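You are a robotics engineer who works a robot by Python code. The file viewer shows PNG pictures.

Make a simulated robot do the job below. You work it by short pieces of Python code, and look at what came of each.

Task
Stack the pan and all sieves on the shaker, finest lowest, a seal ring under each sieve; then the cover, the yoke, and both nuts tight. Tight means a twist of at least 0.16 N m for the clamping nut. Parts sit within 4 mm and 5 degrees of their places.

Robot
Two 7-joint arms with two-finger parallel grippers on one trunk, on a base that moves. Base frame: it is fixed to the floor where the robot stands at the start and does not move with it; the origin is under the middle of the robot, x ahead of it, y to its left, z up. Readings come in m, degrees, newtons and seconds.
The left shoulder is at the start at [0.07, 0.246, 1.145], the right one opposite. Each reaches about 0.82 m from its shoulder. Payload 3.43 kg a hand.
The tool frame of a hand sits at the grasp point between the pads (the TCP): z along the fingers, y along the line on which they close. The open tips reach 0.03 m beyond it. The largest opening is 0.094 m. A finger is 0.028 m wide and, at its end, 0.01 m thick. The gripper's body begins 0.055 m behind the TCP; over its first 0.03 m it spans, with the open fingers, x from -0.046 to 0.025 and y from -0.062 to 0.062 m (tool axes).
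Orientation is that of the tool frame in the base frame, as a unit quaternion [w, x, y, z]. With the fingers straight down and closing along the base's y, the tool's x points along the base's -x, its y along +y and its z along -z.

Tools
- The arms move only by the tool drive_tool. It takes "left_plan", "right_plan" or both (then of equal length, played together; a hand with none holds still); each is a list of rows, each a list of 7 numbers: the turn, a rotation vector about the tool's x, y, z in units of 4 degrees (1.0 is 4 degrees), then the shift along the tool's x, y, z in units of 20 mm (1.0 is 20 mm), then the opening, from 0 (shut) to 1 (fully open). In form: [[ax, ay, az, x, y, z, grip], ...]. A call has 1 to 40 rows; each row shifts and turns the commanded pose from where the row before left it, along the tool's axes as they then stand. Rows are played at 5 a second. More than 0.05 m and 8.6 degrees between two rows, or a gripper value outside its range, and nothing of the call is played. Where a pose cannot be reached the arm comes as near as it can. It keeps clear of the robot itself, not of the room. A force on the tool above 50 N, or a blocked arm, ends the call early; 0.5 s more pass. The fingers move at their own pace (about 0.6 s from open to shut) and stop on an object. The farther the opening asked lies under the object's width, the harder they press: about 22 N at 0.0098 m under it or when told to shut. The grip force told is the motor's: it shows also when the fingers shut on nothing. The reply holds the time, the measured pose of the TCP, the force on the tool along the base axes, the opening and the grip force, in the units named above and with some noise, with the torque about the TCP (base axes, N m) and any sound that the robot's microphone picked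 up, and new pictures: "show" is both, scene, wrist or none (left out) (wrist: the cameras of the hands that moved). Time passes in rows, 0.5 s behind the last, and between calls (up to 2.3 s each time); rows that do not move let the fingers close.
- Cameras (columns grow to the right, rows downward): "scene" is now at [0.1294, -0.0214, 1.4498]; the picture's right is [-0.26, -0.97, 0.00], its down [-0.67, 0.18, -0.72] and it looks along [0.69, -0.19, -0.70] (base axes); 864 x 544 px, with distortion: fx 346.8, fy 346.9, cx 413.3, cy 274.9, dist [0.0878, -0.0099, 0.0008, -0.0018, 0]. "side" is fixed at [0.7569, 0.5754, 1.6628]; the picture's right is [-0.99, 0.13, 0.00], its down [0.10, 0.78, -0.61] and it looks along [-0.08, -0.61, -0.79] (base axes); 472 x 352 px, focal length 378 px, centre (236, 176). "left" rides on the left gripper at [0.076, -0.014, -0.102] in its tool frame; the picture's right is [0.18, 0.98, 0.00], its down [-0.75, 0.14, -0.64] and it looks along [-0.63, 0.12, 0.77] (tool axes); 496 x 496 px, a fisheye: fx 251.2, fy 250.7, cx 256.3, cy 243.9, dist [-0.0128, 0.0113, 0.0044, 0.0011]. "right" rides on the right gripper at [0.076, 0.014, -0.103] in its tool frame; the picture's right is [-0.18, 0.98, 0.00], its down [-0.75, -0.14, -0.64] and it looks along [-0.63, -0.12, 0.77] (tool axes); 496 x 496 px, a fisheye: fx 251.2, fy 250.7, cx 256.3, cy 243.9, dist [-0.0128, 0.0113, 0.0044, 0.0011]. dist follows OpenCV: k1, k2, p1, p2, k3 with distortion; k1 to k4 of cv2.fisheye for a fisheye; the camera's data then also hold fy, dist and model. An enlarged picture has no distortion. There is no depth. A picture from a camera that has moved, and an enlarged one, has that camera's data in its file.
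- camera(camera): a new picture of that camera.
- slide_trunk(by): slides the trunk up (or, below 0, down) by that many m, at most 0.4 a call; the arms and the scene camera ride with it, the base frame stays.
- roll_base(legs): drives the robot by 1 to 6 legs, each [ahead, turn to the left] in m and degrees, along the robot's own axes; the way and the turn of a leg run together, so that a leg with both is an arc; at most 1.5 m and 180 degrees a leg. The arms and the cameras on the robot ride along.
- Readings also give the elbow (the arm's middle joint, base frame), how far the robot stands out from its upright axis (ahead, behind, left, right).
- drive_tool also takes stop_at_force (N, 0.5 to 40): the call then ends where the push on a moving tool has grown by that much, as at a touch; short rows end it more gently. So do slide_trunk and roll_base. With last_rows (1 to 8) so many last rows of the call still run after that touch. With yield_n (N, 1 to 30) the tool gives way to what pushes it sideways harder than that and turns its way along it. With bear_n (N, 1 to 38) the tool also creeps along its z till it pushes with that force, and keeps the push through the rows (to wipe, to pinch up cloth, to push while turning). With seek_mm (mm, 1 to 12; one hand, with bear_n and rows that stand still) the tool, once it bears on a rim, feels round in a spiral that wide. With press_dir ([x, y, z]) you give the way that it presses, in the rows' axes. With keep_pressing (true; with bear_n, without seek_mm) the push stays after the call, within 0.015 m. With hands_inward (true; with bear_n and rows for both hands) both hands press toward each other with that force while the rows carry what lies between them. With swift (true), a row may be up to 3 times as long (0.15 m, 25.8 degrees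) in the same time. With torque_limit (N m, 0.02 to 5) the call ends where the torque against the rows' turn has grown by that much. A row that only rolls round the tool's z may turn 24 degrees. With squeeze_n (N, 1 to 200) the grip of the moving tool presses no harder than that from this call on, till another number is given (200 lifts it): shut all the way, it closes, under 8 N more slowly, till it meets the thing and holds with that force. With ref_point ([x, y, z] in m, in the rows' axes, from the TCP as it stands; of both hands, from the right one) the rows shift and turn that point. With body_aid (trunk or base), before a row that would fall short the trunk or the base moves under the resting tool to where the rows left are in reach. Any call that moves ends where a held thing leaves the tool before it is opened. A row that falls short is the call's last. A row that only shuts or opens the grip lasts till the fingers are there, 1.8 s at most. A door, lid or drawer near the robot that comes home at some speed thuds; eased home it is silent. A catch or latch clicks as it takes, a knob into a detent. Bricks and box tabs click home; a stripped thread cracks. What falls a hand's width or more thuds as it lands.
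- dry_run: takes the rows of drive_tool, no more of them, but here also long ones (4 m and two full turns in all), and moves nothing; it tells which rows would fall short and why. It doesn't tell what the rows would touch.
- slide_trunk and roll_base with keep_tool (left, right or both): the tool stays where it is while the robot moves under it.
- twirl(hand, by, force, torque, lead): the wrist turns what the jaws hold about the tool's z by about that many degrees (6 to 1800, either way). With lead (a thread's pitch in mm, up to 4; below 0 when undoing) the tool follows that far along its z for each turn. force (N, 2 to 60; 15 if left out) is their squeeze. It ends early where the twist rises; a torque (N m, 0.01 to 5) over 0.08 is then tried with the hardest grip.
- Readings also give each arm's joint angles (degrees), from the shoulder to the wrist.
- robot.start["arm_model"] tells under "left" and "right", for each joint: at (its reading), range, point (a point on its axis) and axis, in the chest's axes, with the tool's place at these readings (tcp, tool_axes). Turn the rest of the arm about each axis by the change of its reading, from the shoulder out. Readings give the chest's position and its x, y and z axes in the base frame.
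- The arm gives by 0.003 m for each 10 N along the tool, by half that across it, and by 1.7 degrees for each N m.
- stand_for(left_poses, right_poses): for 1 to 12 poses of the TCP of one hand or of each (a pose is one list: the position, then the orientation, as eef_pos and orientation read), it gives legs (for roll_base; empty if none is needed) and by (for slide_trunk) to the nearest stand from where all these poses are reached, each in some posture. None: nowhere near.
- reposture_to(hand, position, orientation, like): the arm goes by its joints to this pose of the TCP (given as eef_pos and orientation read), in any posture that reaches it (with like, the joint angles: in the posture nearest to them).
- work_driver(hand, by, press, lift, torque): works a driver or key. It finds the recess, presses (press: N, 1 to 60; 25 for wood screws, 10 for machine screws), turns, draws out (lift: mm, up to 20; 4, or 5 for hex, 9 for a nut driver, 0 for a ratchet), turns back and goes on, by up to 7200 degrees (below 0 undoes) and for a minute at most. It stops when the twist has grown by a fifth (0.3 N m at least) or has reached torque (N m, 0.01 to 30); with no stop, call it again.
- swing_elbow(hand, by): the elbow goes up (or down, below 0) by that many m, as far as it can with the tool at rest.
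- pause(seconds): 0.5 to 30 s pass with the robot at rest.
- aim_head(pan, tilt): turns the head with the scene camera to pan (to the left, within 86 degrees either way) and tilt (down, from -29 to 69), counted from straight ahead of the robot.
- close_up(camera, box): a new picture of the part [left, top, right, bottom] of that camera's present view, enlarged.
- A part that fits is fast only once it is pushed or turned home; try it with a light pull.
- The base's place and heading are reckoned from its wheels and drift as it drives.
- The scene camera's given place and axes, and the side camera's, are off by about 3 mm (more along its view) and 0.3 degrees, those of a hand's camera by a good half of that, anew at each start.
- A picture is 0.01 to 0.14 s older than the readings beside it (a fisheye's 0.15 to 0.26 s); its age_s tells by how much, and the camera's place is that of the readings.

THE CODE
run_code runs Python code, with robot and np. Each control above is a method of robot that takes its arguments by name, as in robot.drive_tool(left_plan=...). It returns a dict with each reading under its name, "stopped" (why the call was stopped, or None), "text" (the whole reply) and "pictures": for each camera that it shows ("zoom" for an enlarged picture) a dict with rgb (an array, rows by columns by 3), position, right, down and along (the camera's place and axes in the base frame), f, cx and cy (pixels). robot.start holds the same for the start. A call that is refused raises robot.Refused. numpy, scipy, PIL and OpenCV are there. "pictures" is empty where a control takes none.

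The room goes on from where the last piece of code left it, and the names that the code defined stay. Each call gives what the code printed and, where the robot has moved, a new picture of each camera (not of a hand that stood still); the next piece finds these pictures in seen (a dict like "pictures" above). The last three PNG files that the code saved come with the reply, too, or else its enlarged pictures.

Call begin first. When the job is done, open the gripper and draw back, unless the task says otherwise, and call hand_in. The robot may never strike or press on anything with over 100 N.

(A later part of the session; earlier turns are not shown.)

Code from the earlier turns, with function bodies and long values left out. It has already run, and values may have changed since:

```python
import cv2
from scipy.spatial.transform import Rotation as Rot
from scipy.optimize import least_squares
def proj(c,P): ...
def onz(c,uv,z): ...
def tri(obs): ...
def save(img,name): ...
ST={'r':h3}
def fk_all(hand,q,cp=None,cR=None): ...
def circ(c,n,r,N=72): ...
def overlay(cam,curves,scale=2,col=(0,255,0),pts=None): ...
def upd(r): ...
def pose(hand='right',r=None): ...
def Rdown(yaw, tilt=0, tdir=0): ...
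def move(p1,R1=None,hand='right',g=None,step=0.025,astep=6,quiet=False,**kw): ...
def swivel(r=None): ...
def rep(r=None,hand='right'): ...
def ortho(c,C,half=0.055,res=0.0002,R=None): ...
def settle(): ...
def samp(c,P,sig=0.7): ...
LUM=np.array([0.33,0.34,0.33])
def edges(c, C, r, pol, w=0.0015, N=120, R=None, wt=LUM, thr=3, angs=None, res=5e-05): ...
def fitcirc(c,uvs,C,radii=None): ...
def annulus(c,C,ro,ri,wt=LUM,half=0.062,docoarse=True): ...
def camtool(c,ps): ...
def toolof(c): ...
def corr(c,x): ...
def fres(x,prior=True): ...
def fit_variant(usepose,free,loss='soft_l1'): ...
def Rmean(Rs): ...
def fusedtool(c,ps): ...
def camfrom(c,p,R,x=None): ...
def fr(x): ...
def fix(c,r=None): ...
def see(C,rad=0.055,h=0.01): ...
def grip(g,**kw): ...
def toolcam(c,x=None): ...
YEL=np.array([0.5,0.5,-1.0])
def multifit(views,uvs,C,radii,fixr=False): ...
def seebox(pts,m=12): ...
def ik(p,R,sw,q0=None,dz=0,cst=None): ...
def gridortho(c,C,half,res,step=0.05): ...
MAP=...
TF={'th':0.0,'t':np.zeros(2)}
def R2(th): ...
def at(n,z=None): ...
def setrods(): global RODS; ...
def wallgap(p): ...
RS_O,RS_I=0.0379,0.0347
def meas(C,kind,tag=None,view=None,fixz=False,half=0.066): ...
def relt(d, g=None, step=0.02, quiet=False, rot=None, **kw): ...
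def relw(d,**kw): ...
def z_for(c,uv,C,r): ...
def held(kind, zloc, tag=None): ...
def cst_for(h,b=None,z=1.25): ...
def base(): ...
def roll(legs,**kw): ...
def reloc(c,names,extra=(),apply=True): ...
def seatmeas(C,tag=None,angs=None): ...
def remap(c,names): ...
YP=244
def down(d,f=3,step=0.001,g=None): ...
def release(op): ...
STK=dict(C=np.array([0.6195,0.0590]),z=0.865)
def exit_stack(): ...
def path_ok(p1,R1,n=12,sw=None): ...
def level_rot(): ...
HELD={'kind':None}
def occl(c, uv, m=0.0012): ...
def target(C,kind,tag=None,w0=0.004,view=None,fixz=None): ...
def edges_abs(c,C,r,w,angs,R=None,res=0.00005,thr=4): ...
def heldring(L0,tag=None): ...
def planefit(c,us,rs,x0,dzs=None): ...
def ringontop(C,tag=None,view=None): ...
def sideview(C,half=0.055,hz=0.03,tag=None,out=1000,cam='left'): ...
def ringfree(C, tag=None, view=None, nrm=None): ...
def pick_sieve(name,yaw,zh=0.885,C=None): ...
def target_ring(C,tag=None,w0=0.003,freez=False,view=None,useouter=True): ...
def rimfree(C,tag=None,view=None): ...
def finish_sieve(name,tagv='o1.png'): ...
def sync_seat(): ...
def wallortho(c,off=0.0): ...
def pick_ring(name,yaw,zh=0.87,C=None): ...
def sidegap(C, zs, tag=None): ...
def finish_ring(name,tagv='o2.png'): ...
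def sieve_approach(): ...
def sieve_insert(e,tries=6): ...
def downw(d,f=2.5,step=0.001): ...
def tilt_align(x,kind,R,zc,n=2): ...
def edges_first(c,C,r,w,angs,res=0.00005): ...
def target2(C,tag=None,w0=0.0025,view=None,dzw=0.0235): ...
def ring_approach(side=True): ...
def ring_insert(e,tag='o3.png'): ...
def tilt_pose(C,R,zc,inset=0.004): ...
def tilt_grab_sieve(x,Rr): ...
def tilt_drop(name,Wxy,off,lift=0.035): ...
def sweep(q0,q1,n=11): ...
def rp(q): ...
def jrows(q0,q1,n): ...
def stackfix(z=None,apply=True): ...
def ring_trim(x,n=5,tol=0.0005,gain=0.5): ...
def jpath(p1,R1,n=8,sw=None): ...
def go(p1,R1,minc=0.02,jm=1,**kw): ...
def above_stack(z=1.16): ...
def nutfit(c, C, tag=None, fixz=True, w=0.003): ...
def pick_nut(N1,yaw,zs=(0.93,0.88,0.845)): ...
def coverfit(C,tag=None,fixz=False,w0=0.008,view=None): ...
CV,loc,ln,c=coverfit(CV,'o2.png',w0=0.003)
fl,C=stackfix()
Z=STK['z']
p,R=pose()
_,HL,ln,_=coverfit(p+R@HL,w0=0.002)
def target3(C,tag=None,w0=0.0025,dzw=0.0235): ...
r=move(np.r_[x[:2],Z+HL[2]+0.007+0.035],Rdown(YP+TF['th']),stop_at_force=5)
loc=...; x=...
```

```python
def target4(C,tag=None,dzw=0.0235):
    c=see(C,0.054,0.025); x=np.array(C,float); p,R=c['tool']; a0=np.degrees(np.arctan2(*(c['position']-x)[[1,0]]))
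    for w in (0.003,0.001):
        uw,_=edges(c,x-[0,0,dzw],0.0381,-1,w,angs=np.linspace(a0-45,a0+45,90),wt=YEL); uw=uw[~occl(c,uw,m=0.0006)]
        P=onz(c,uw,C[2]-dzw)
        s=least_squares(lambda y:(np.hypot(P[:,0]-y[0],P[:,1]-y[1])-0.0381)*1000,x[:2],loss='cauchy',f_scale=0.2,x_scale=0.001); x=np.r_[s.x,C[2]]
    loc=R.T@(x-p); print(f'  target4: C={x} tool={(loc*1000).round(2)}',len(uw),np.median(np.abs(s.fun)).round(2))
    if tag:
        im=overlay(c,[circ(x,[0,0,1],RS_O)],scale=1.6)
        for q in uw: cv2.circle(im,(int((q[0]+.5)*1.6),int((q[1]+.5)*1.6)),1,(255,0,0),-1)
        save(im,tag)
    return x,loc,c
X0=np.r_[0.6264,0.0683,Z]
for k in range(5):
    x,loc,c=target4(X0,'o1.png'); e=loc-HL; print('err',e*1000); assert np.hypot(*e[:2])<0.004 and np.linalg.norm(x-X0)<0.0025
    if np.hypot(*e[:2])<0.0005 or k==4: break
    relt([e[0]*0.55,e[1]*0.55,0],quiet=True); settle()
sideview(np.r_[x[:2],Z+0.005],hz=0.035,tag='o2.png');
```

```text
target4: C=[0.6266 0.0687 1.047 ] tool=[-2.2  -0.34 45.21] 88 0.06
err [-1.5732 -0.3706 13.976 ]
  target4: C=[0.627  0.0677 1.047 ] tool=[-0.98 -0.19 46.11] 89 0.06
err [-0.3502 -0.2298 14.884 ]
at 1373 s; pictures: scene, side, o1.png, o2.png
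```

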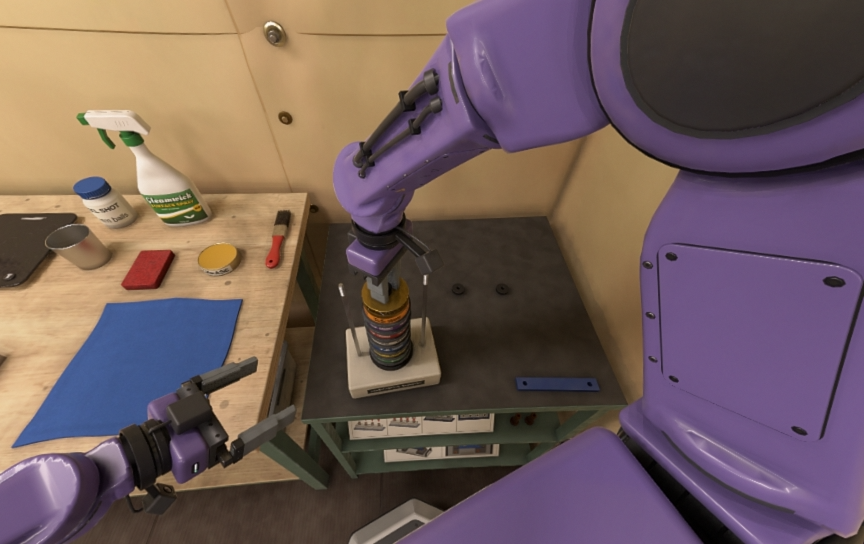

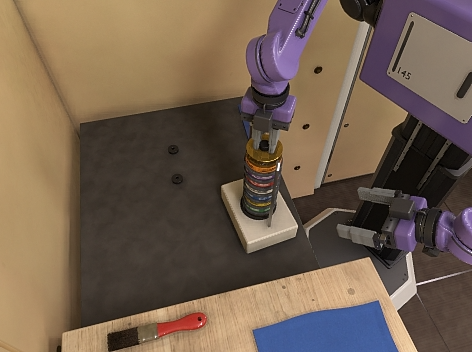

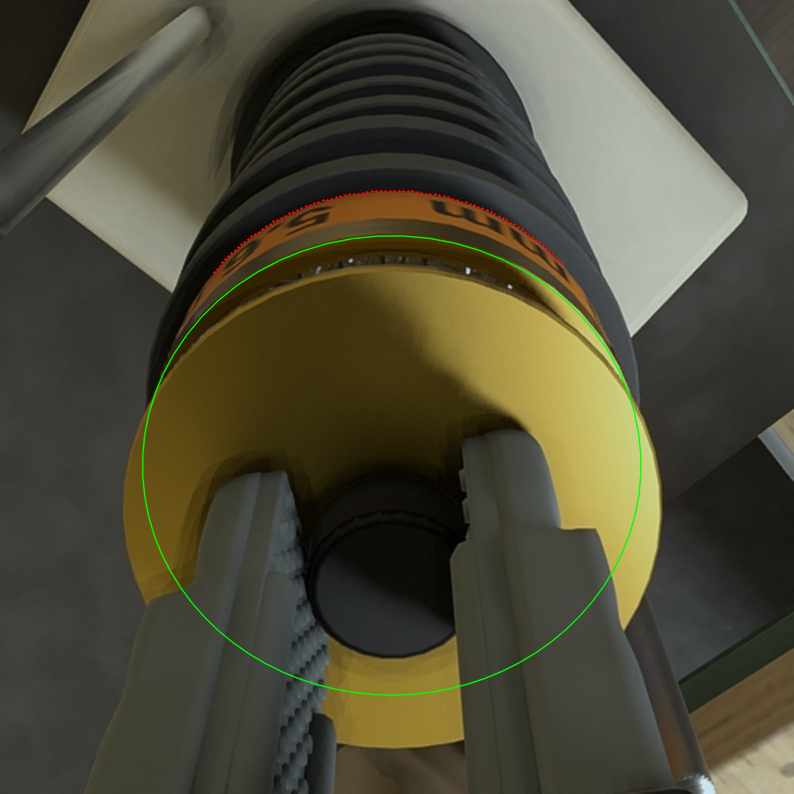

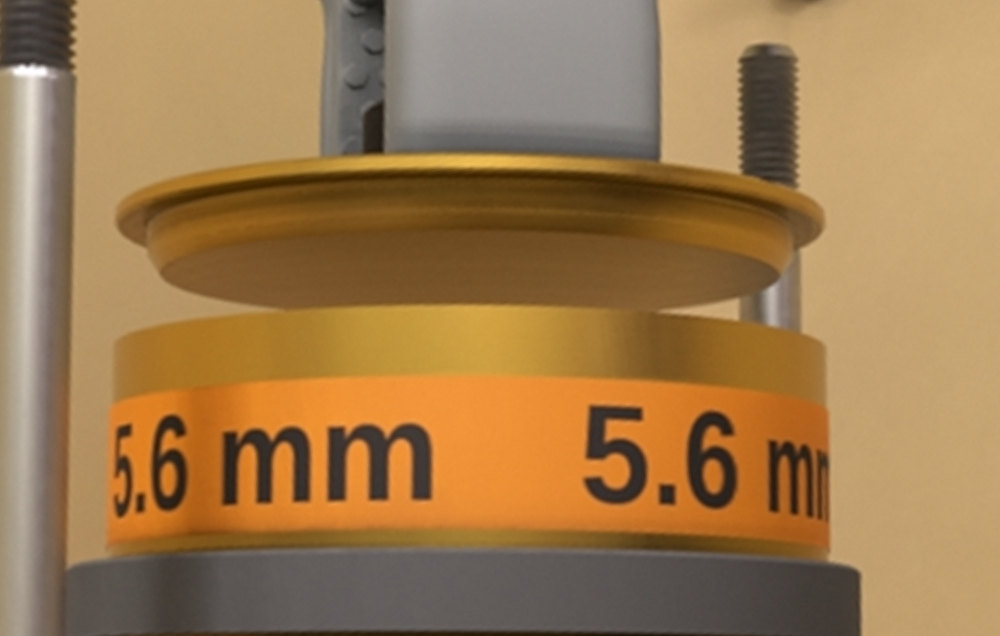

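```python
r=down(0.018,f=3.5,step=0.0007); r=upd(robot.pause(seconds=1.5)); p,R=pose()
xc,loc,ln,c=coverfit(p+R@HL,w0=0.002); print('over rim',(xc[2]-Z)*1000,R.T@np.array(r['right_contact_force']))
sideview(np.r_[xc[:2],Z],hz=0.035,tag='o2.png');
```

```text
t=1378.5 p=[0.6257 0.0673 1.0802] yaw=245.3 z=[-0.001  0.002 -1.   ] F=[0.1, -0.4, 1.2] M=[0.0, -0.07, 0.01] op=0.023 gf=14.8 stop=stopped in row 25 (right hand): the force on the tool changed by as much as was asked; the commanded pose now lies on the row's line, as far along as the tool got
    q [158.9, -8.9, 13.8, 115.4, 17.7, -49.0, -9.0] sw -4 wall 0.36 clr 0.163 fore 0.031 fing cz 1.2431
    TEXT: ['stops so far: 1', "stopped in row 25 (right hand): the force on the tool changed by as much as was asked; the commanded pose now lies on the row's line, as far along as the tool got"]
  cover [0.6261 0.0678 1.0485] e=0.052 n=148 tool=[-0.63  0.03 31.33]; free [-0.6   0.01 31.2 ] lean [0.33 0.03] e=0.053
over rim 1.5319256344652477 [ 0.0499 -0.1293 -1.2003]
at 1380 s; pictures: scene, right, side, o2.png
```

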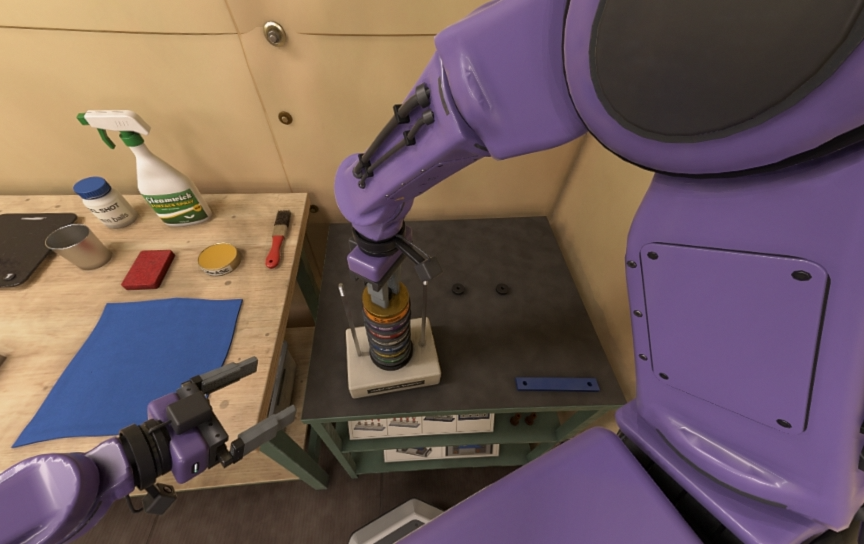

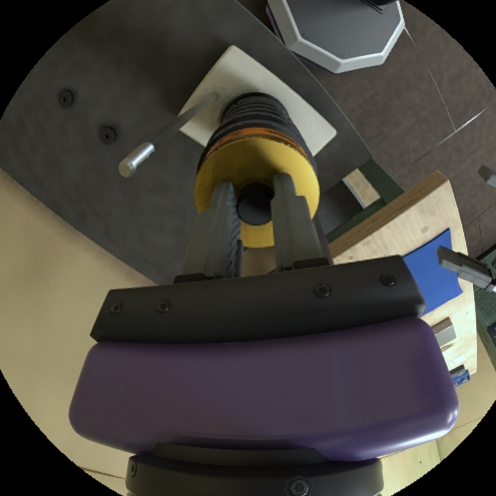

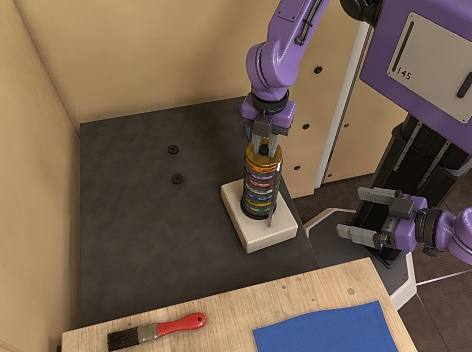

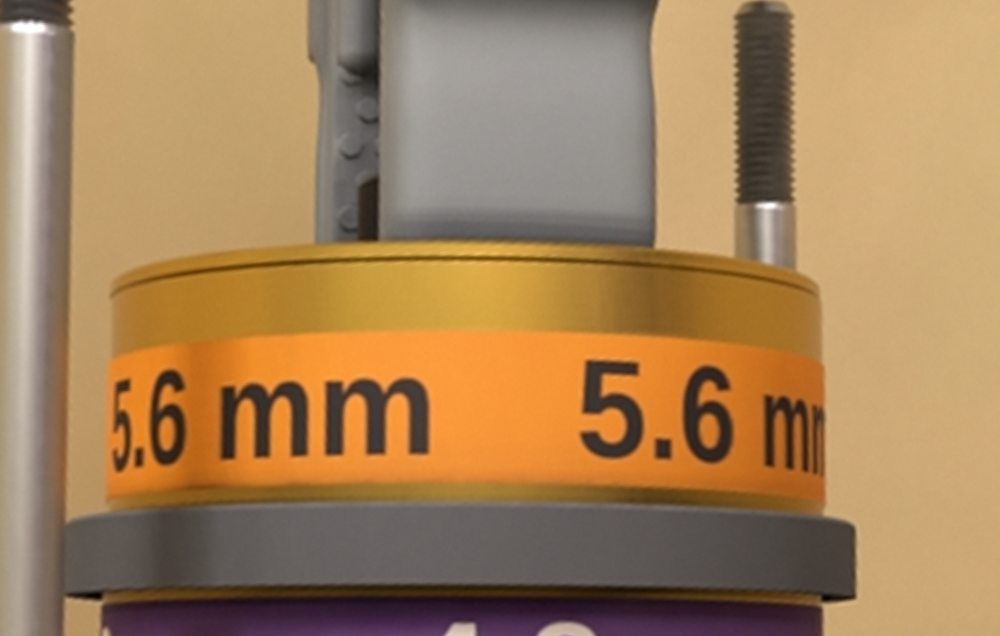

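```python
release(0.05); HELD['kind']=None
relt([0,0,-0.04],step=0.008,quiet=True); settle()
xc,loc,ln,c=coverfit(xc,w0=0.002); STK['C']=xc[:2]; STK['z']=1.0485; sync_seat()
sideview(np.r_[xc[:2],1.06],hz=0.045,half=0.07,tag='o2.png')
def rodtop(C,view=None,rad=0.012,tag=None,w0=0.0012):
    # flat end face of the rod (r~2.8 mm), at the given height
    c=view or see(C,rad,0.0); x=np.array(C,float); res=0.00005
    im=ortho(c,x,0.010,res).astype(np.float32)@LUM; im=cv2.GaussianBlur(im.astype(np.float32),(0,0),1.5)
    gx=cv2.Sobel(im,-1,1,0); gy=cv2.Sobel(im,-1,0,1); g=np.hypot(gx,gy); k=np.minimum(g,12)/(g+1e-6); gx*=k; gy*=k
    n=im.shape[0]; best=None; t=np.linspace(0,2*np.pi,72,endpoint=False); K=int(0.005/res)
    for r in (0.0028,):
        sc=np.zeros((2*K,2*K),np.float32)
        for a in t:
            dj=int(round(r/res*np.cos(a))); di=int(round(r/res*np.sin(a))); sl=(slice(n//2-K+di,n//2+K+di),slice(n//2-K+dj,n//2+K+dj))
            sc+=np.abs(gx[sl]*np.cos(a)+gy[sl]*np.sin(a))
        i,j=np.unravel_index(sc.argmax(),sc.shape); best=(sc.max()/72,i+n//2-K,j+n//2-K)
    x=x+[-(best[1]-(n-1)/2)*res,-(best[2]-(n-1)/2)*res,0]
    c['ov']=overlay(c,[circ(x,[0,0,1],0.0028)],scale=0.7)
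    return x,c,best[0]
obsL=[];obsR=[];ims=[]
for P,yaw in ((np.r_[STK['C']+[0.01,0.02],1.155],245),(np.r_[STK['C']+[0.06,0.04],1.155],215),(np.r_[STK['C']+[0.02,0.05],1.155],280)):
    go(P,Rdown(yaw),g=1.0,quiet=True); settle(); row=[]
    for nm,ob in (('rodL',obsL),('rodR',obsR)):
        x,c,s=rodtop(at(nm,1.096)); print(nm,x,round(s,1)); ob.append((c,proj(c,x)[0])); row.append(c['ov'])
    ims.append(np.vstack(row))
save(np.hstack(ims),'o1.png'); print(tri(obsL),tri(obsR))
```

```text
t=1381.1 p=[0.6253 0.0667 1.0799] yaw=245.3 z=[-0.003  0.001 -1.   ] F=[0.3, -0.1, -1.4] M=[-0.03, 0.0, 0.03] op=0.0502 gf=0.0 stop=None
    q [158.9, -9.0, 13.8, 115.4, 17.7, -49.0, -9.0] sw -4 wall 0.36 clr 0.163 fore 0.031 fing cz 1.2432
    TEXT: ['stops so far: 1']
  cover [0.627  0.0681 1.0493] e=0.055 n=197 tool=[-0.64  0.   69.02]; free [-0.58  0.05 68.69] lean [0.1  0.46] e=0.049
  joint margin [  6.  15. 132.  31. 142.  99. 166.] min|q6| 56.0
  path (0.024, 0.193, 0.304)
rodL [0.6101 0.1306 1.096 ] 12.0
rodR [0.6455 0.0048 1.096 ] 10.9
  joint margin [  7.  14. 132.  38. 141.  94. 145.] min|q6| 65.0
  path (0.025, 0.223, 0.304)
rodL [0.6117 0.1334 1.096 ] 12.0
rodR [0.6471 0.0066 1.096 ] 10.8
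  joint margin [ 11.  12. 132.  44. 140.  94. 137.] min|q6| 68.0
  path (0.025, 0.22, 0.328)
rodL [0.6114 0.1328 1.096 ] 11.9
rodR [0.6465 0.0066 1.096 ] 10.5
(array([0.6109, 0.1352, 1.0903]), [[3.5, 6.7], [3.7, -9.6], [-5.8, -6.5]]) (array([0.6471, 0.0049, 1.0918]), [[5.6, 10.8], [1.8, -10.5], [-10.5, -21.9]])
at 1391 s; pictures: scene, right, side, o2.png, o1.png
```

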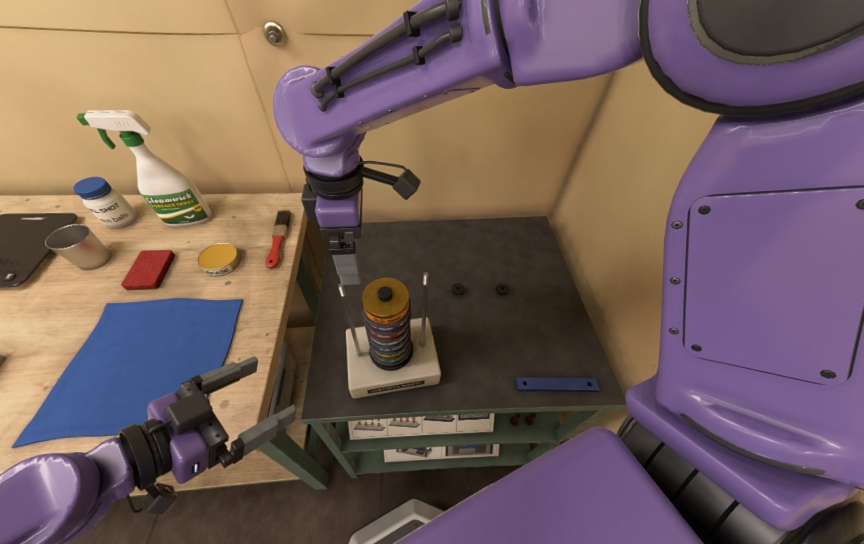

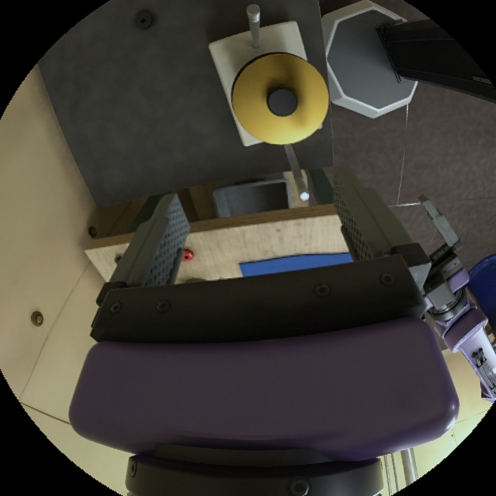

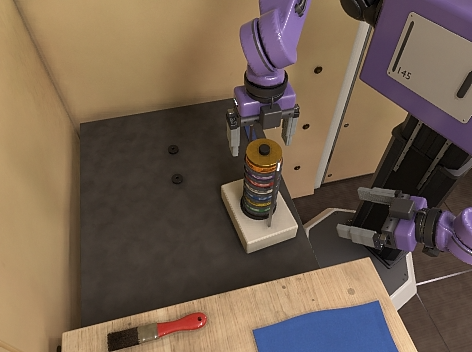

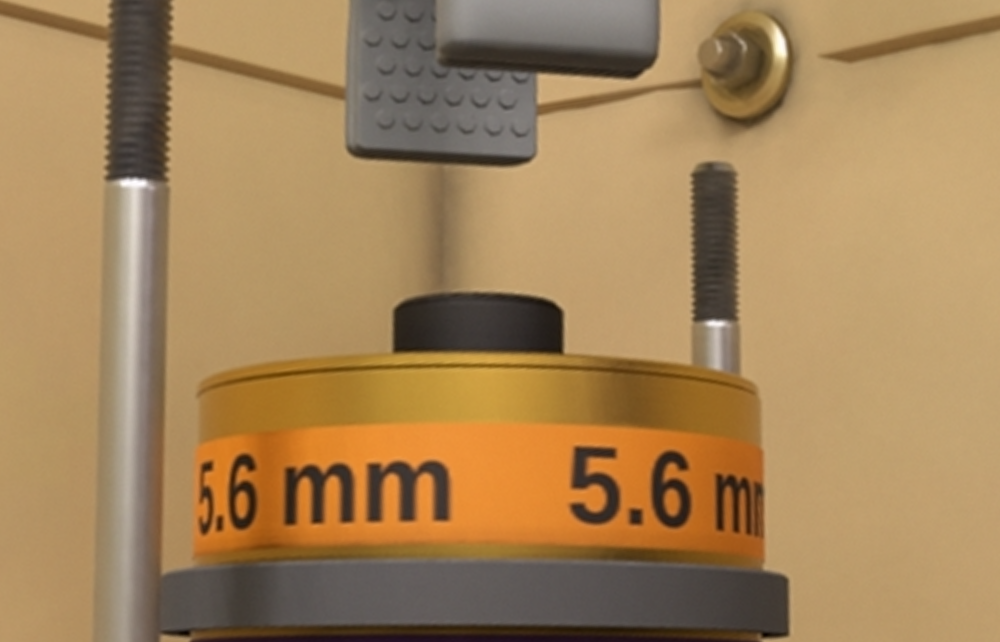

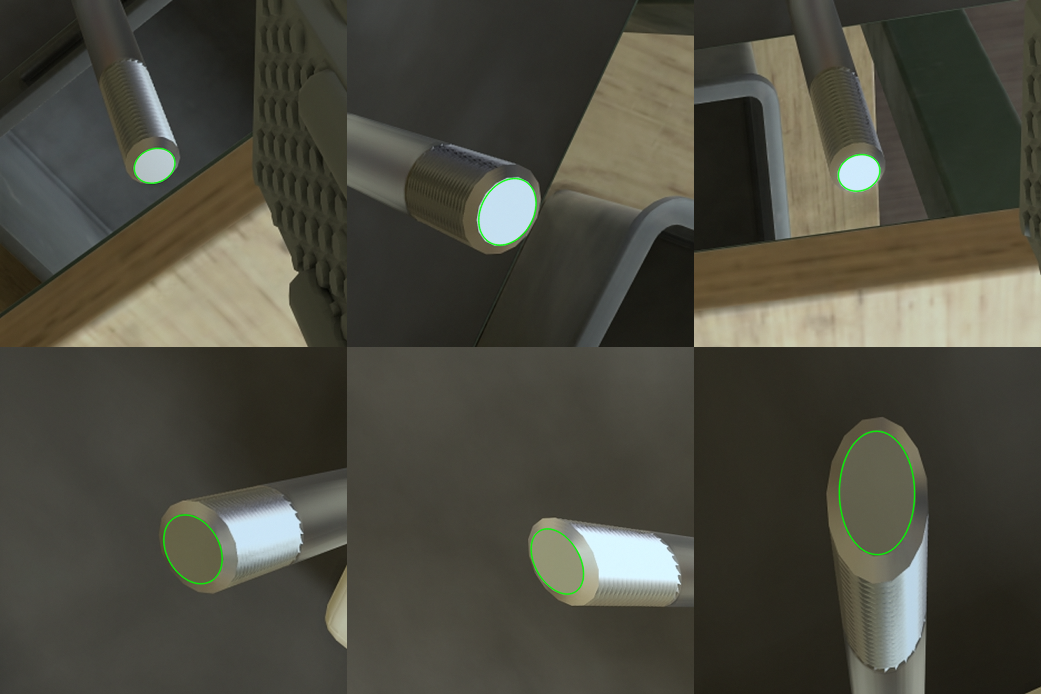

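```python
ZROD=1.093
pl=np.mean([onz(c,uv[None],ZROD)[0] for c,uv in obsL],0); pr=np.mean([onz(c,uv[None],ZROD)[0] for c,uv in obsR],0); print(pl,pr,np.linalg.norm(pl-pr),np.degrees(np.arctan2(*(pr-pl)[[1,0]]))%360,(pl+pr)/2)
for nm,p_ in (('rodL',pl),('rodR',pr)): MAP[nm]=tuple(R2(-TF['th'])@(p_[:2]-TF['t']))
setrods()
b=base(); q0=np.array([140,10,0,100,10,-40,-30.])
def standtest(back,h,dz,P,yaw,sws=(-20,0,20)):
    a=np.radians(b[2]); bp=np.array(b[:2])-back*np.array([np.cos(a),np.sin(a)]); cst=cst_for(h,bp,1.243+dz); out=[]
    for sw in sws:
        q=ik(np.array(P),Rdown(yaw),sw,q0,cst=cst)
        if q is None: out.append(None); continue
        E=fk_all('right',q,*cst)[0][3]; out.append((q.astype(int).tolist(),round(float(wallgap(E)),2)))
    return out
for back,h,dz in ((0,31,0),(0.10,31,0),(0.10,31,-0.1),(0.15,31,-0.1),(0.15,50,-0.1),(0.2,50,-0.05),(0.2,60,-0.1)):
    print('yoke',back,h,dz,standtest(back,h,dz,at('yoke',0.812),275))
for back,h in ((0,31),(0.05,31),(0.08,31),(0.12,31),(0.12,40)):
    print('rodR',back,h,standtest(back,h,0,at('rodR',1.15),245,(0,)),'rodL',standtest(back,h,0,at('rodL',1.15),245,(0,)),'nuts',standtest(back,h,0,at('nut1',0.81),200,(0,)),standtest(back,h,0,at('nut2',0.81),200,(0,)))
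print(pose('left'),ST['r']['left_elbow'],ST['r']['left_joint angles'])
```

```text
[0.611  0.1338 1.093 ] [0.6469 0.0052 1.093 ] 0.13354884705514325 285.6161048048798 [0.6289 0.0695 1.093 ]
yoke 0 31 0 [([115, 26, -27, 122, -65, 20, -44], 0.22), ([125, 42, -25, 122, -178, -8, 70], 0.14), ([137, 59, -27, 122, -115, -20, 0], 0.06)]
yoke 0.1 31 0 [([112, 16, -24, 108, 81, -19, -158], 0.24), ([118, 32, -16, 108, 1, -7, -97], 0.16), ([123, 49, -8, 108, -71, -19, -31], 0.08)]
yoke 0.1 31 -0.1 [([130, 9, -31, 119, 63, -26, -139], 0.25), ([139, 25, -26, 119, 4, -16, -95], 0.17), ([148, 42, -22, 119, -50, -26, -46], 0.09)]
yoke 0.15 31 -0.1 [([127, 8, -29, 110, 54, -30, -123], 0.24), ([134, 23, -21, 110, 6, -23, -89], 0.17), ([141, 40, -14, 110, -39, -30, -51], 0.09)]
yoke 0.15 50 -0.1 [([136, 29, -50, 119, 63, -26, -146], 0.26), ([153, 40, -52, 119, 4, -16, -103], 0.18), ([174, 51, -59, 119, -49, -26, -54], 0.11)]
yoke 0.2 50 -0.05 [([124, 33, -40, 105, 60, -26, -137], 0.25), ([137, 46, -38, 105, 4, -18, -97], 0.18), ([155, 59, -41, 105, -46, -26, -54], 0.1)]
yoke 0.2 60 -0.1 [([140, 39, -61, 112, 56, -29, -139], 0.27), ([162, 47, -65, 112, 5, -22, -103], 0.19), ([187, 53, -75, 112, -41, -29, -63], 0.12)]
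rodR 0 31 [([171, -1, 7, 119, 16, -61, -11], 0.3)] rodL [([160, -8, 22, 103, 18, -66, 8], 0.35)] nuts [([100, 14, -2, 66, 10, -39, 7], 0.3)] [([102, 28, -6, 68, 10, -37, -8], 0.22)]
rodR 0.05 31 [([162, -2, 6, 107, 17, -64, -10], 0.3)] rodL [([152, -10, 19, 90, 20, -71, 7], 0.36)] nuts [([90, 13, 0, 44, 14, -53, 12], 0.28)] [([93, 26, -1, 50, 13, -50, -2], 0.22)]
rodR 0.08 31 [([157, -2, 5, 100, 18, -67, -10], 0.3)] rodL [([147, -11, 17, 82, 21, -74, 7], 0.36)] nuts [None] [([84, 24, 3, 33, 16, -60, 3], 0.22)]
rodR 0.12 31 [([150, -3, 5, 89, 20, -71, -9], 0.3)] rodL [([139, -12, 14, 69, 23, -81, 8], 0.36)] nuts [None] [None]
rodR 0.12 40 [([157, 2, -5, 100, 18, -67, -12], 0.3)] rodL [([146, -5, 8, 83, 21, -74, 5], 0.36)] nuts [None] [([78, 34, 7, 24, 18, -66, 3], 0.22)]
(array([0.4501, 0.2303, 1.0294]), array([[-0.3518,  0.6292,  0.6931],
       [ 0.2726,  0.7772, -0.5671],
       [-0.8955, -0.0105, -0.4449]])) [0.0627, 0.4913, 1.265] [115.6, 71.6, 34.7, 138.9, -32.1, -2.8, -75.9]
at 1391 s; pictures: none, as the robot has not moved
```

```python
go(np.r_[0.80,0.06,1.155],Rdown(235),quiet=True)
go(np.r_[0.82,-0.10,1.04],Rdown(190))
r=upd(robot.aim_head(pan=-86,tilt=69)); save(r['pictures']['scene'],'o1.png')
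sd=robot.camera(camera='side')['pictures']['side']
b=base(); a=np.radians(b[2]); nb=np.array(b[:2])-0.12*np.array([np.cos(a),np.sin(a)])
save(overlay(sd,[circ(np.r_[b[:2],0.0],[0,0,1],0.31),circ(np.r_[nb,0.0],[0,0,1],0.31)],scale=2),'o2.png')
fl=fix(robot.camera(camera='right')['pictures']['right'])
save(overlay(fl,[circ(np.r_[b[:2],0.0],[0,0,1],0.31),circ(np.r_[nb,0.0],[0,0,1],0.31)],scale=1.5),'o3.png')
r=upd(robot.aim_head(pan=-25,tilt=52))
```

```text
joint margin [ 16.  26. 124.  46. 156.  86. 156.] min|q6| 69.0
  path (0.026, 0.22, 0.271)
  joint margin [ 26.  28. 138.  50. 151.  91. 147.] min|q6| 53.0
  path (0.104, 0.187, 0.21)
t=1396.1 p=[ 0.8199 -0.101   1.0398] yaw=190.0 z=[-0.004 -0.004 -1.   ] F=[0.4, 1.3, 0.4] M=[-0.02, 0.03, -0.01] op=0.0941 gf=0.0 stop=None
    q [140.6, 10.0, -13.6, 94.1, 15.5, -53.2, 17.3] sw -0 wall 0.28 clr 0.19 fore 0.11 cam cz 1.2421
    TEXT: ['stops so far: 1']
at 1400 s; pictures: scene, right, side, o1.png, o2.png, o3.png
```

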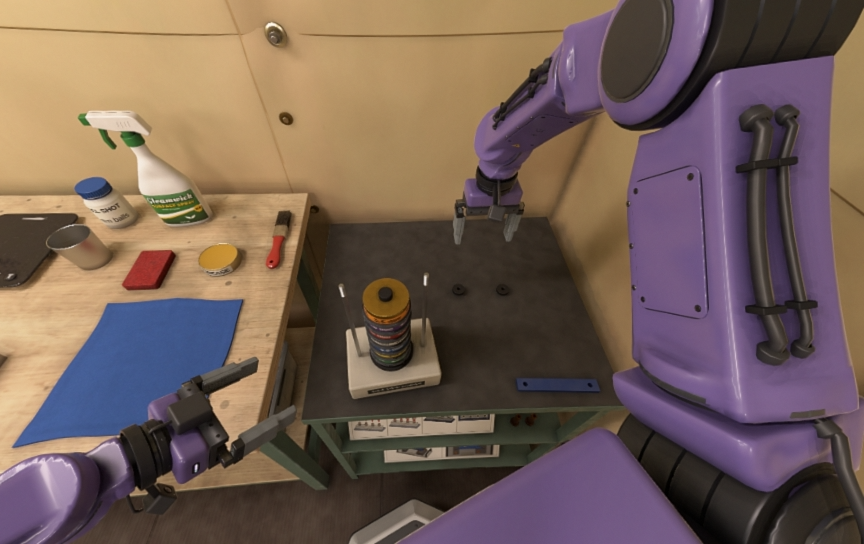

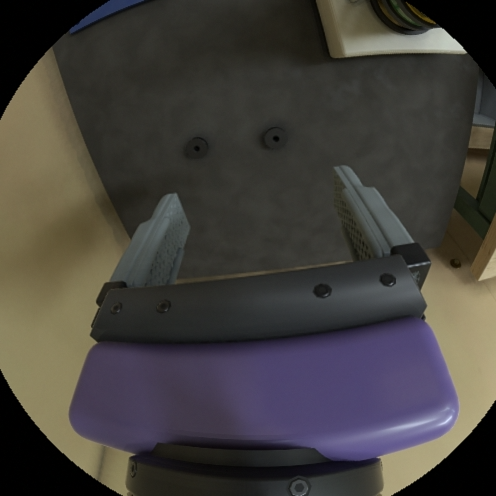

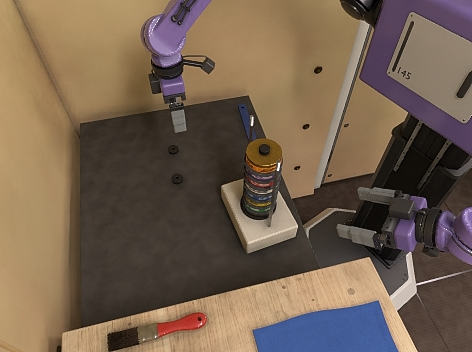

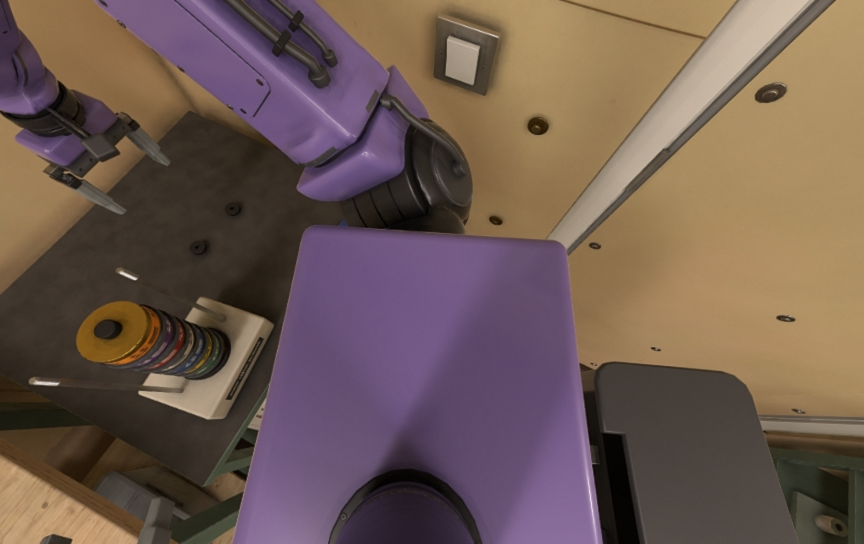

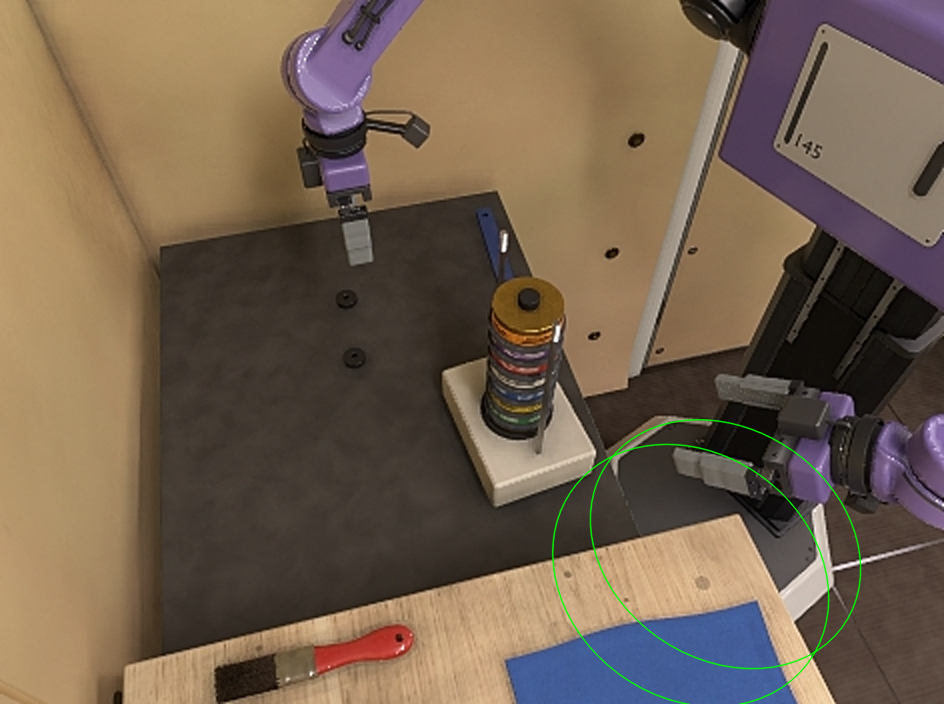

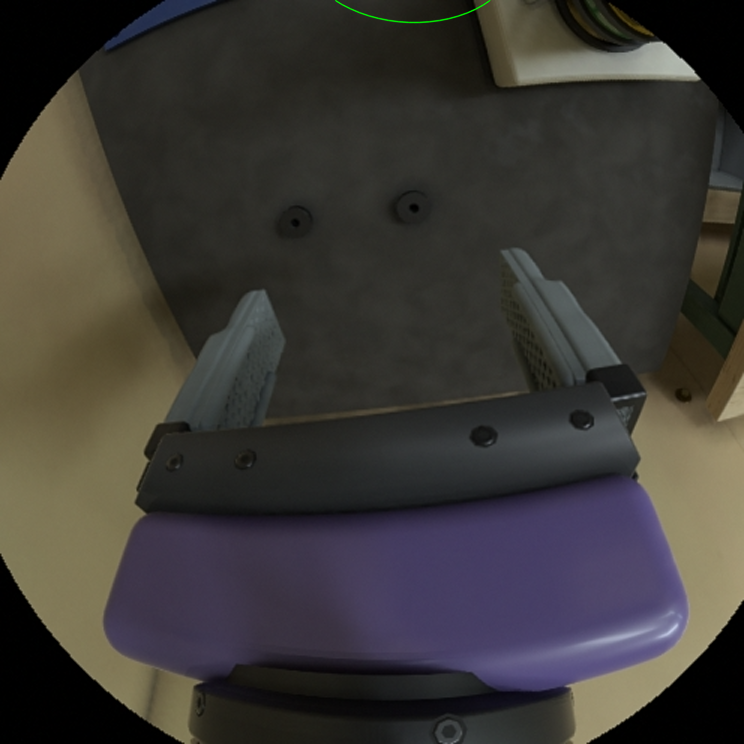

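```python
roll([[-0.12,0]])
r=upd(robot.slide_trunk(by=-0.08,keep_tool='right')); rep(r); print(pose('left')[0])
def stepgo(P,R1,d=0.04,a=25,wall=0.13,**kw):
    p0,R0=pose(); rv=Rot.from_matrix(R0.T@R1).as_rotvec(); n=int(np.ceil(max(np.linalg.norm(np.array(P)-p0)/d,np.degrees(np.linalg.norm(rv))/a,1)))
    for s in np.linspace(0,1,n+1)[1:]:
        go(p0+(np.array(P)-p0)*s,R0@Rot.from_rotvec(rv*s).as_matrix(),quiet=True,**kw)
        sw,S,E,W=swivel(); print('   sw %.0f wall %.2f'%(sw,wallgap(E)),ST['r']['right_joint angles']); assert wallgap(E)>wall
p,R=pose(); print(p)
Y0=at('yoke'); print(jpath(np.r_[Y0,0.92],Rdown(96)))
```

```text
t=1400.9 p=[ 0.7252 -0.1521  1.0391] yaw=190.6 z=[-0.006 -0.005 -1.   ] F=[1.2, -0.5, -0.7] M=[-0.01, 0.02, 0.03] op=0.0941 gf=0.0 stop=None
    q [140.7, 10.0, -13.6, 94.3, 15.4, -53.1, 17.3] sw -1 wall 0.24 clr 0.184 fore 0.105 body cz 1.2431
    TEXT: ['stops so far: 1']
    base [0.0798, -0.1019, 31.5] [0.577, 0.272, 0.59, 0.445]
t=1402.7 p=[ 0.7218 -0.1548  1.0411] yaw=190.4 z=[-0.004 -0.004 -1.   ] F=[0.2, 0.2, -0.2] M=[0.01, 0.01, 0.01] op=0.0941 gf=0.0 stop=None
    q [149.7, 8.3, -14.7, 93.0, 18.1, -65.5, 21.8] sw -0 wall 0.24 clr 0.183 fore 0.107 body cz 1.1642
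    TEXT: ['stops so far: 1']
[0.35   0.1718 0.9483]
[ 0.7218 -0.1548  1.0411]
[[149.   8. -15.  93.  18. -66.  22.]
 [151.   9. -16.  99.  17. -60.  32.]
 [152.  10. -18. 104.  15. -55.  42.]
 [153.  10. -21. 108.  14. -50.  51.]
 [154.  12. -23. 113.  12. -45.  61.]
 [154.  13. -25. 116.  11. -40.  70.]
 [154.  15. -28. 120.  10. -35.  79.]
 [153.  17. -30. 122.   9. -31.  88.]]
at 1403 s; pictures: scene, right, left, side
```

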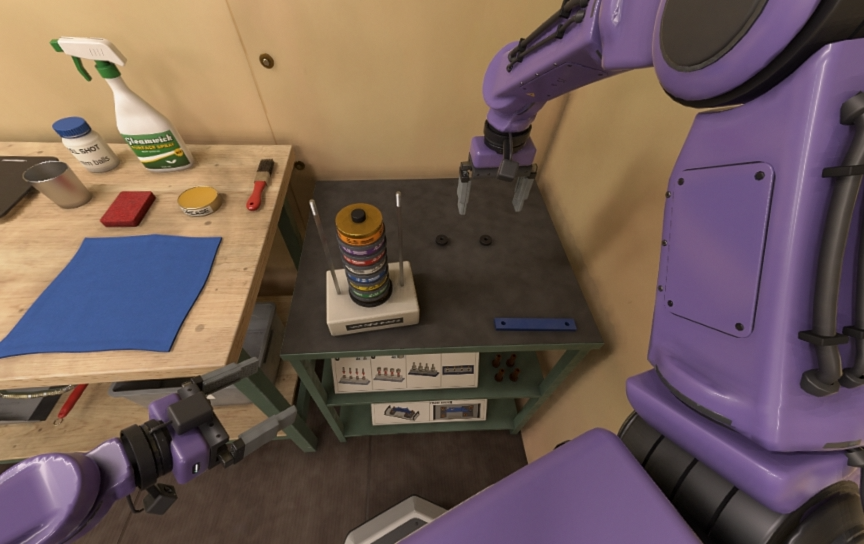

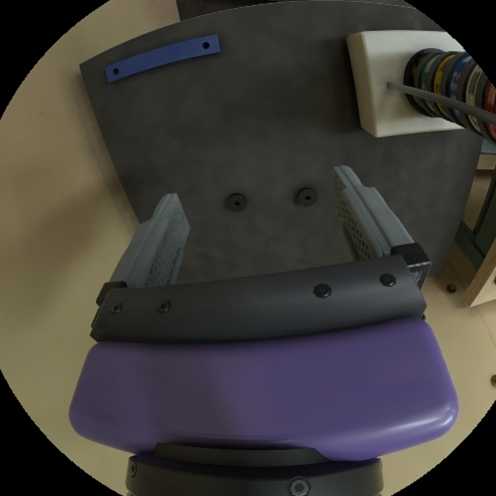

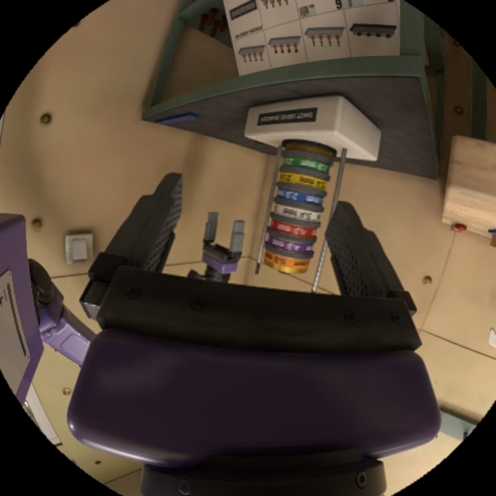

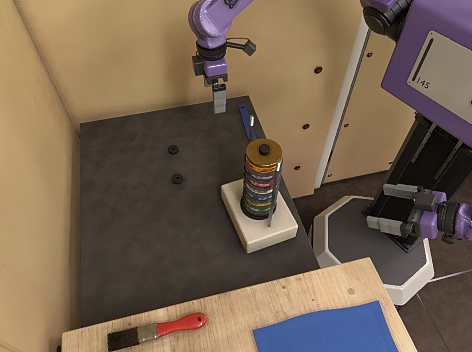

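```python
yv0=see(np.r_[Y0,0.786],0.10,0.0)
stepgo(np.r_[Y0,0.92],Rdown(97),g=0.6); settle()
yv1=see(np.r_[Y0,0.786],0.10,0.0)
save(np.vstack([gridortho(v,np.r_[Y0,0.786],0.1,0.0002,0.02)[350:650] for v in (yv0,yv1)]),'o1.png'); save(yv1,'o2.png'); print(Y0)
```

```text
joint margin [ 19.  31. 130.  45. 146.  99. 139.] min|q6| 59.0
  path (0.107, 0.177, 0.184)
   sw -4 wall 0.24 [150.6, 6.5, -18.8, 99.7, 20.7, -59.3, 29.8]
  joint margin [ 18.  29. 126.  39. 143. 105. 131.] min|q6| 54.0
  path (0.12, 0.177, 0.189)
   sw -7 wall 0.25 [150.6, 5.0, -22.7, 105.3, 24.0, -54.0, 37.6]
  joint margin [ 19.  28. 123.  33. 141. 111. 124.] min|q6| 48.0
  path (0.14, 0.184, 0.19)
   sw -9 wall 0.25 [150.4, 3.5, -26.1, 110.9, 27.6, -48.9, 45.0]
  joint margin [ 20.  27. 119.  29. 137. 116. 117.] min|q6| 43.0
  path (0.141, 0.193, 0.193)
   sw -13 wall 0.26 [149.4, 2.7, -29.0, 115.6, 31.3, -43.7, 51.7]
  joint margin [ 21.  25. 115.  25. 130. 121. 113.] min|q6| 39.0
  path (0.144, 0.2, 0.197)
   sw -14 wall 0.25 [147.2, 3.9, -32.3, 118.7, 35.5, -39.1, 58.0]
  joint margin [ 23.  28. 113.  22. 127. 126. 106.] min|q6| 34.0
  path (0.161, 0.218, 0.188)
   sw -15 wall 0.25 [145.9, 5.2, -34.4, 122.9, 39.9, -34.0, 63.6]
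[ 0.6194 -0.2918]
at 1412 s; pictures: scene, right, side, o1.png, o2.png
```

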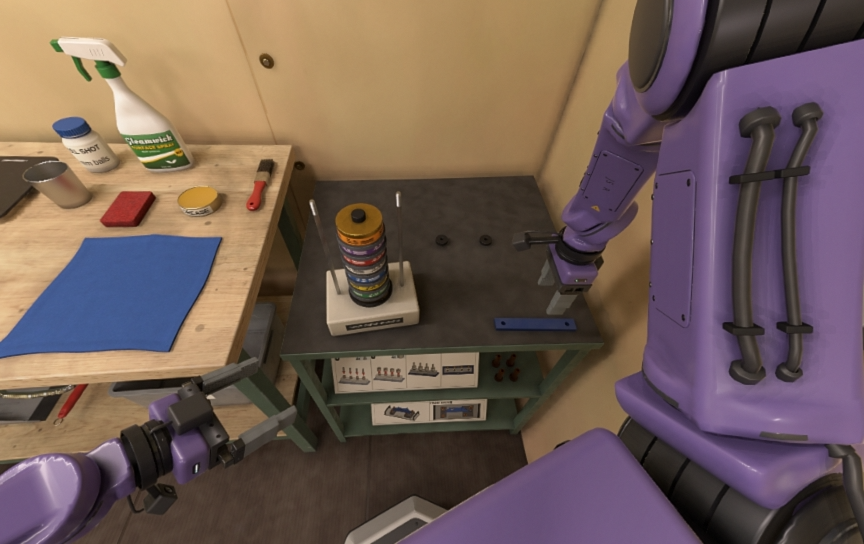

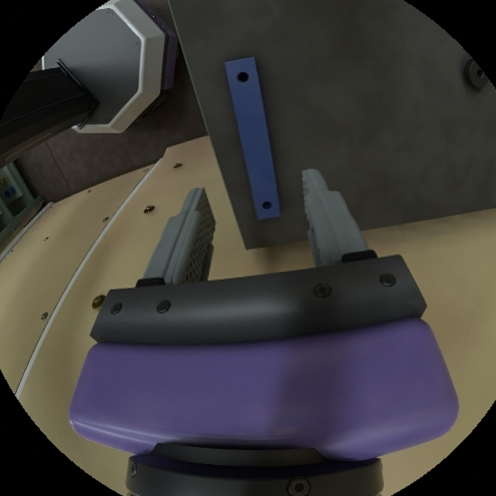

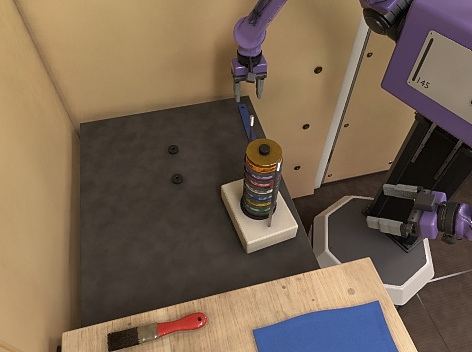

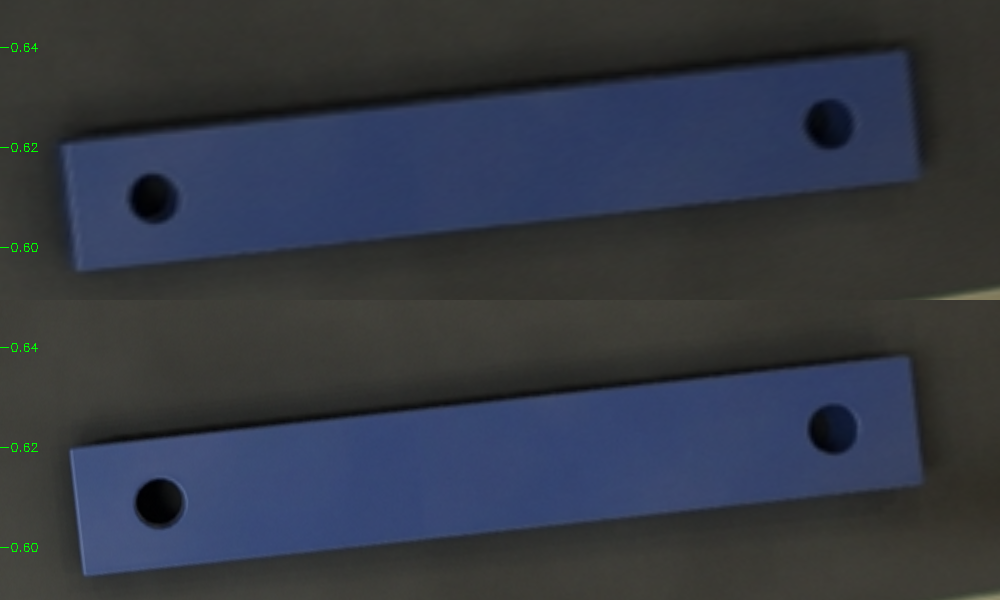

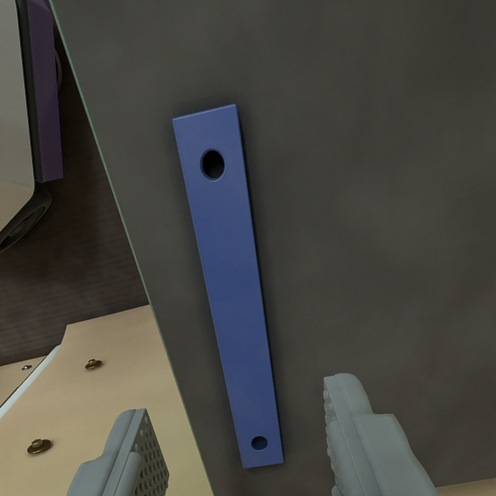

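```python
BLU=np.array([-0.6,0.0,1.0])
def holefit(C,w0=0.003,r=0.0047,view=None):
    c=view or see(C,0.013,0.0); x=np.array(C,float); a0=np.degrees(np.arctan2(*(c['position']-x)[[1,0]]))
    for w in (w0,0.0012,0.0006):
        u,st=edges(c,x,r,+1,w,N=90,wt=np.array([0.2,0.3,0.5]),thr=2)
        P=onz(c,u,x[2]); s=least_squares(lambda y:(np.hypot(P[:,0]-y[0],P[:,1]-y[1])-(y[2] if w<0.002 else r))*1000,np.r_[x[:2],r],loss='cauchy',f_scale=0.15,x_scale=0.001); x[:2]=s.x[:2]; r=s.x[2]
    c['ov']=overlay(c,[circ(x,[0,0,1],r)],scale=0.9)
    return x,r,c
ZY=0.788
H1=np.r_[0.6088,-0.2243,ZY]; H2=np.r_[0.6236,-0.3578,ZY]
H1,r1,c1=holefit(H1); H2,r2,c2=holefit(H2); print(H1,H2,r1,r2,np.linalg.norm(H1-H2)); 
yy=np.degrees(np.arctan2(*(H1-H2)[[1,0]])); YC=(H1+H2)/2; print(yy,YC)
A=np.hstack([c1['ov'],c2['ov']])
stepgo(np.r_[YC[:2],0.85],Rdown(yy),g=0.5); settle()
H1,r1,c1=holefit(H1); H2b,r2,c2=holefit(H2); print(H1,H2b,r1,r2,np.linalg.norm(H1-H2b)); p,R=pose(); print((H1-p)@R*1000,(H2b-p)@R*1000)
save(np.vstack([A,np.hstack([c1['ov'],c2['ov']])]),'o1.png')
```

```text
[ 0.6089 -0.2239  0.788 ] [ 0.6237 -0.3575  0.788 ] 0.0050061920714661624 0.004917056563696933 0.13436668709087987
96.32923240929647 [ 0.6163 -0.2907  0.788 ]
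  joint margin [ 25.  29. 113.  21. 121. 131. 109.] min|q6| 29.0
  path (0.182, 0.222, 0.189)
   sw -14 wall 0.24 [140.8, 9.4, -31.9, 120.9, 40.1, -28.2, 60.9]
  joint margin [ 30.  32. 116.  23. 118. 136. 112.] min|q6| 24.0
  path (0.18, 0.215, 0.18)
   sw -11 wall 0.22 [136.5, 13.9, -29.3, 119.2, 39.9, -23.0, 57.8]
[ 0.6089 -0.224   0.788 ] [ 0.6238 -0.357   0.788 ] 0.005024910810847872 0.004855355740748475 0.13383891231636527
[66.9939  0.5034 62.7891] [-66.8425   0.2808  62.0123]
at 1415 s; pictures: scene, right, side, o1.png
```

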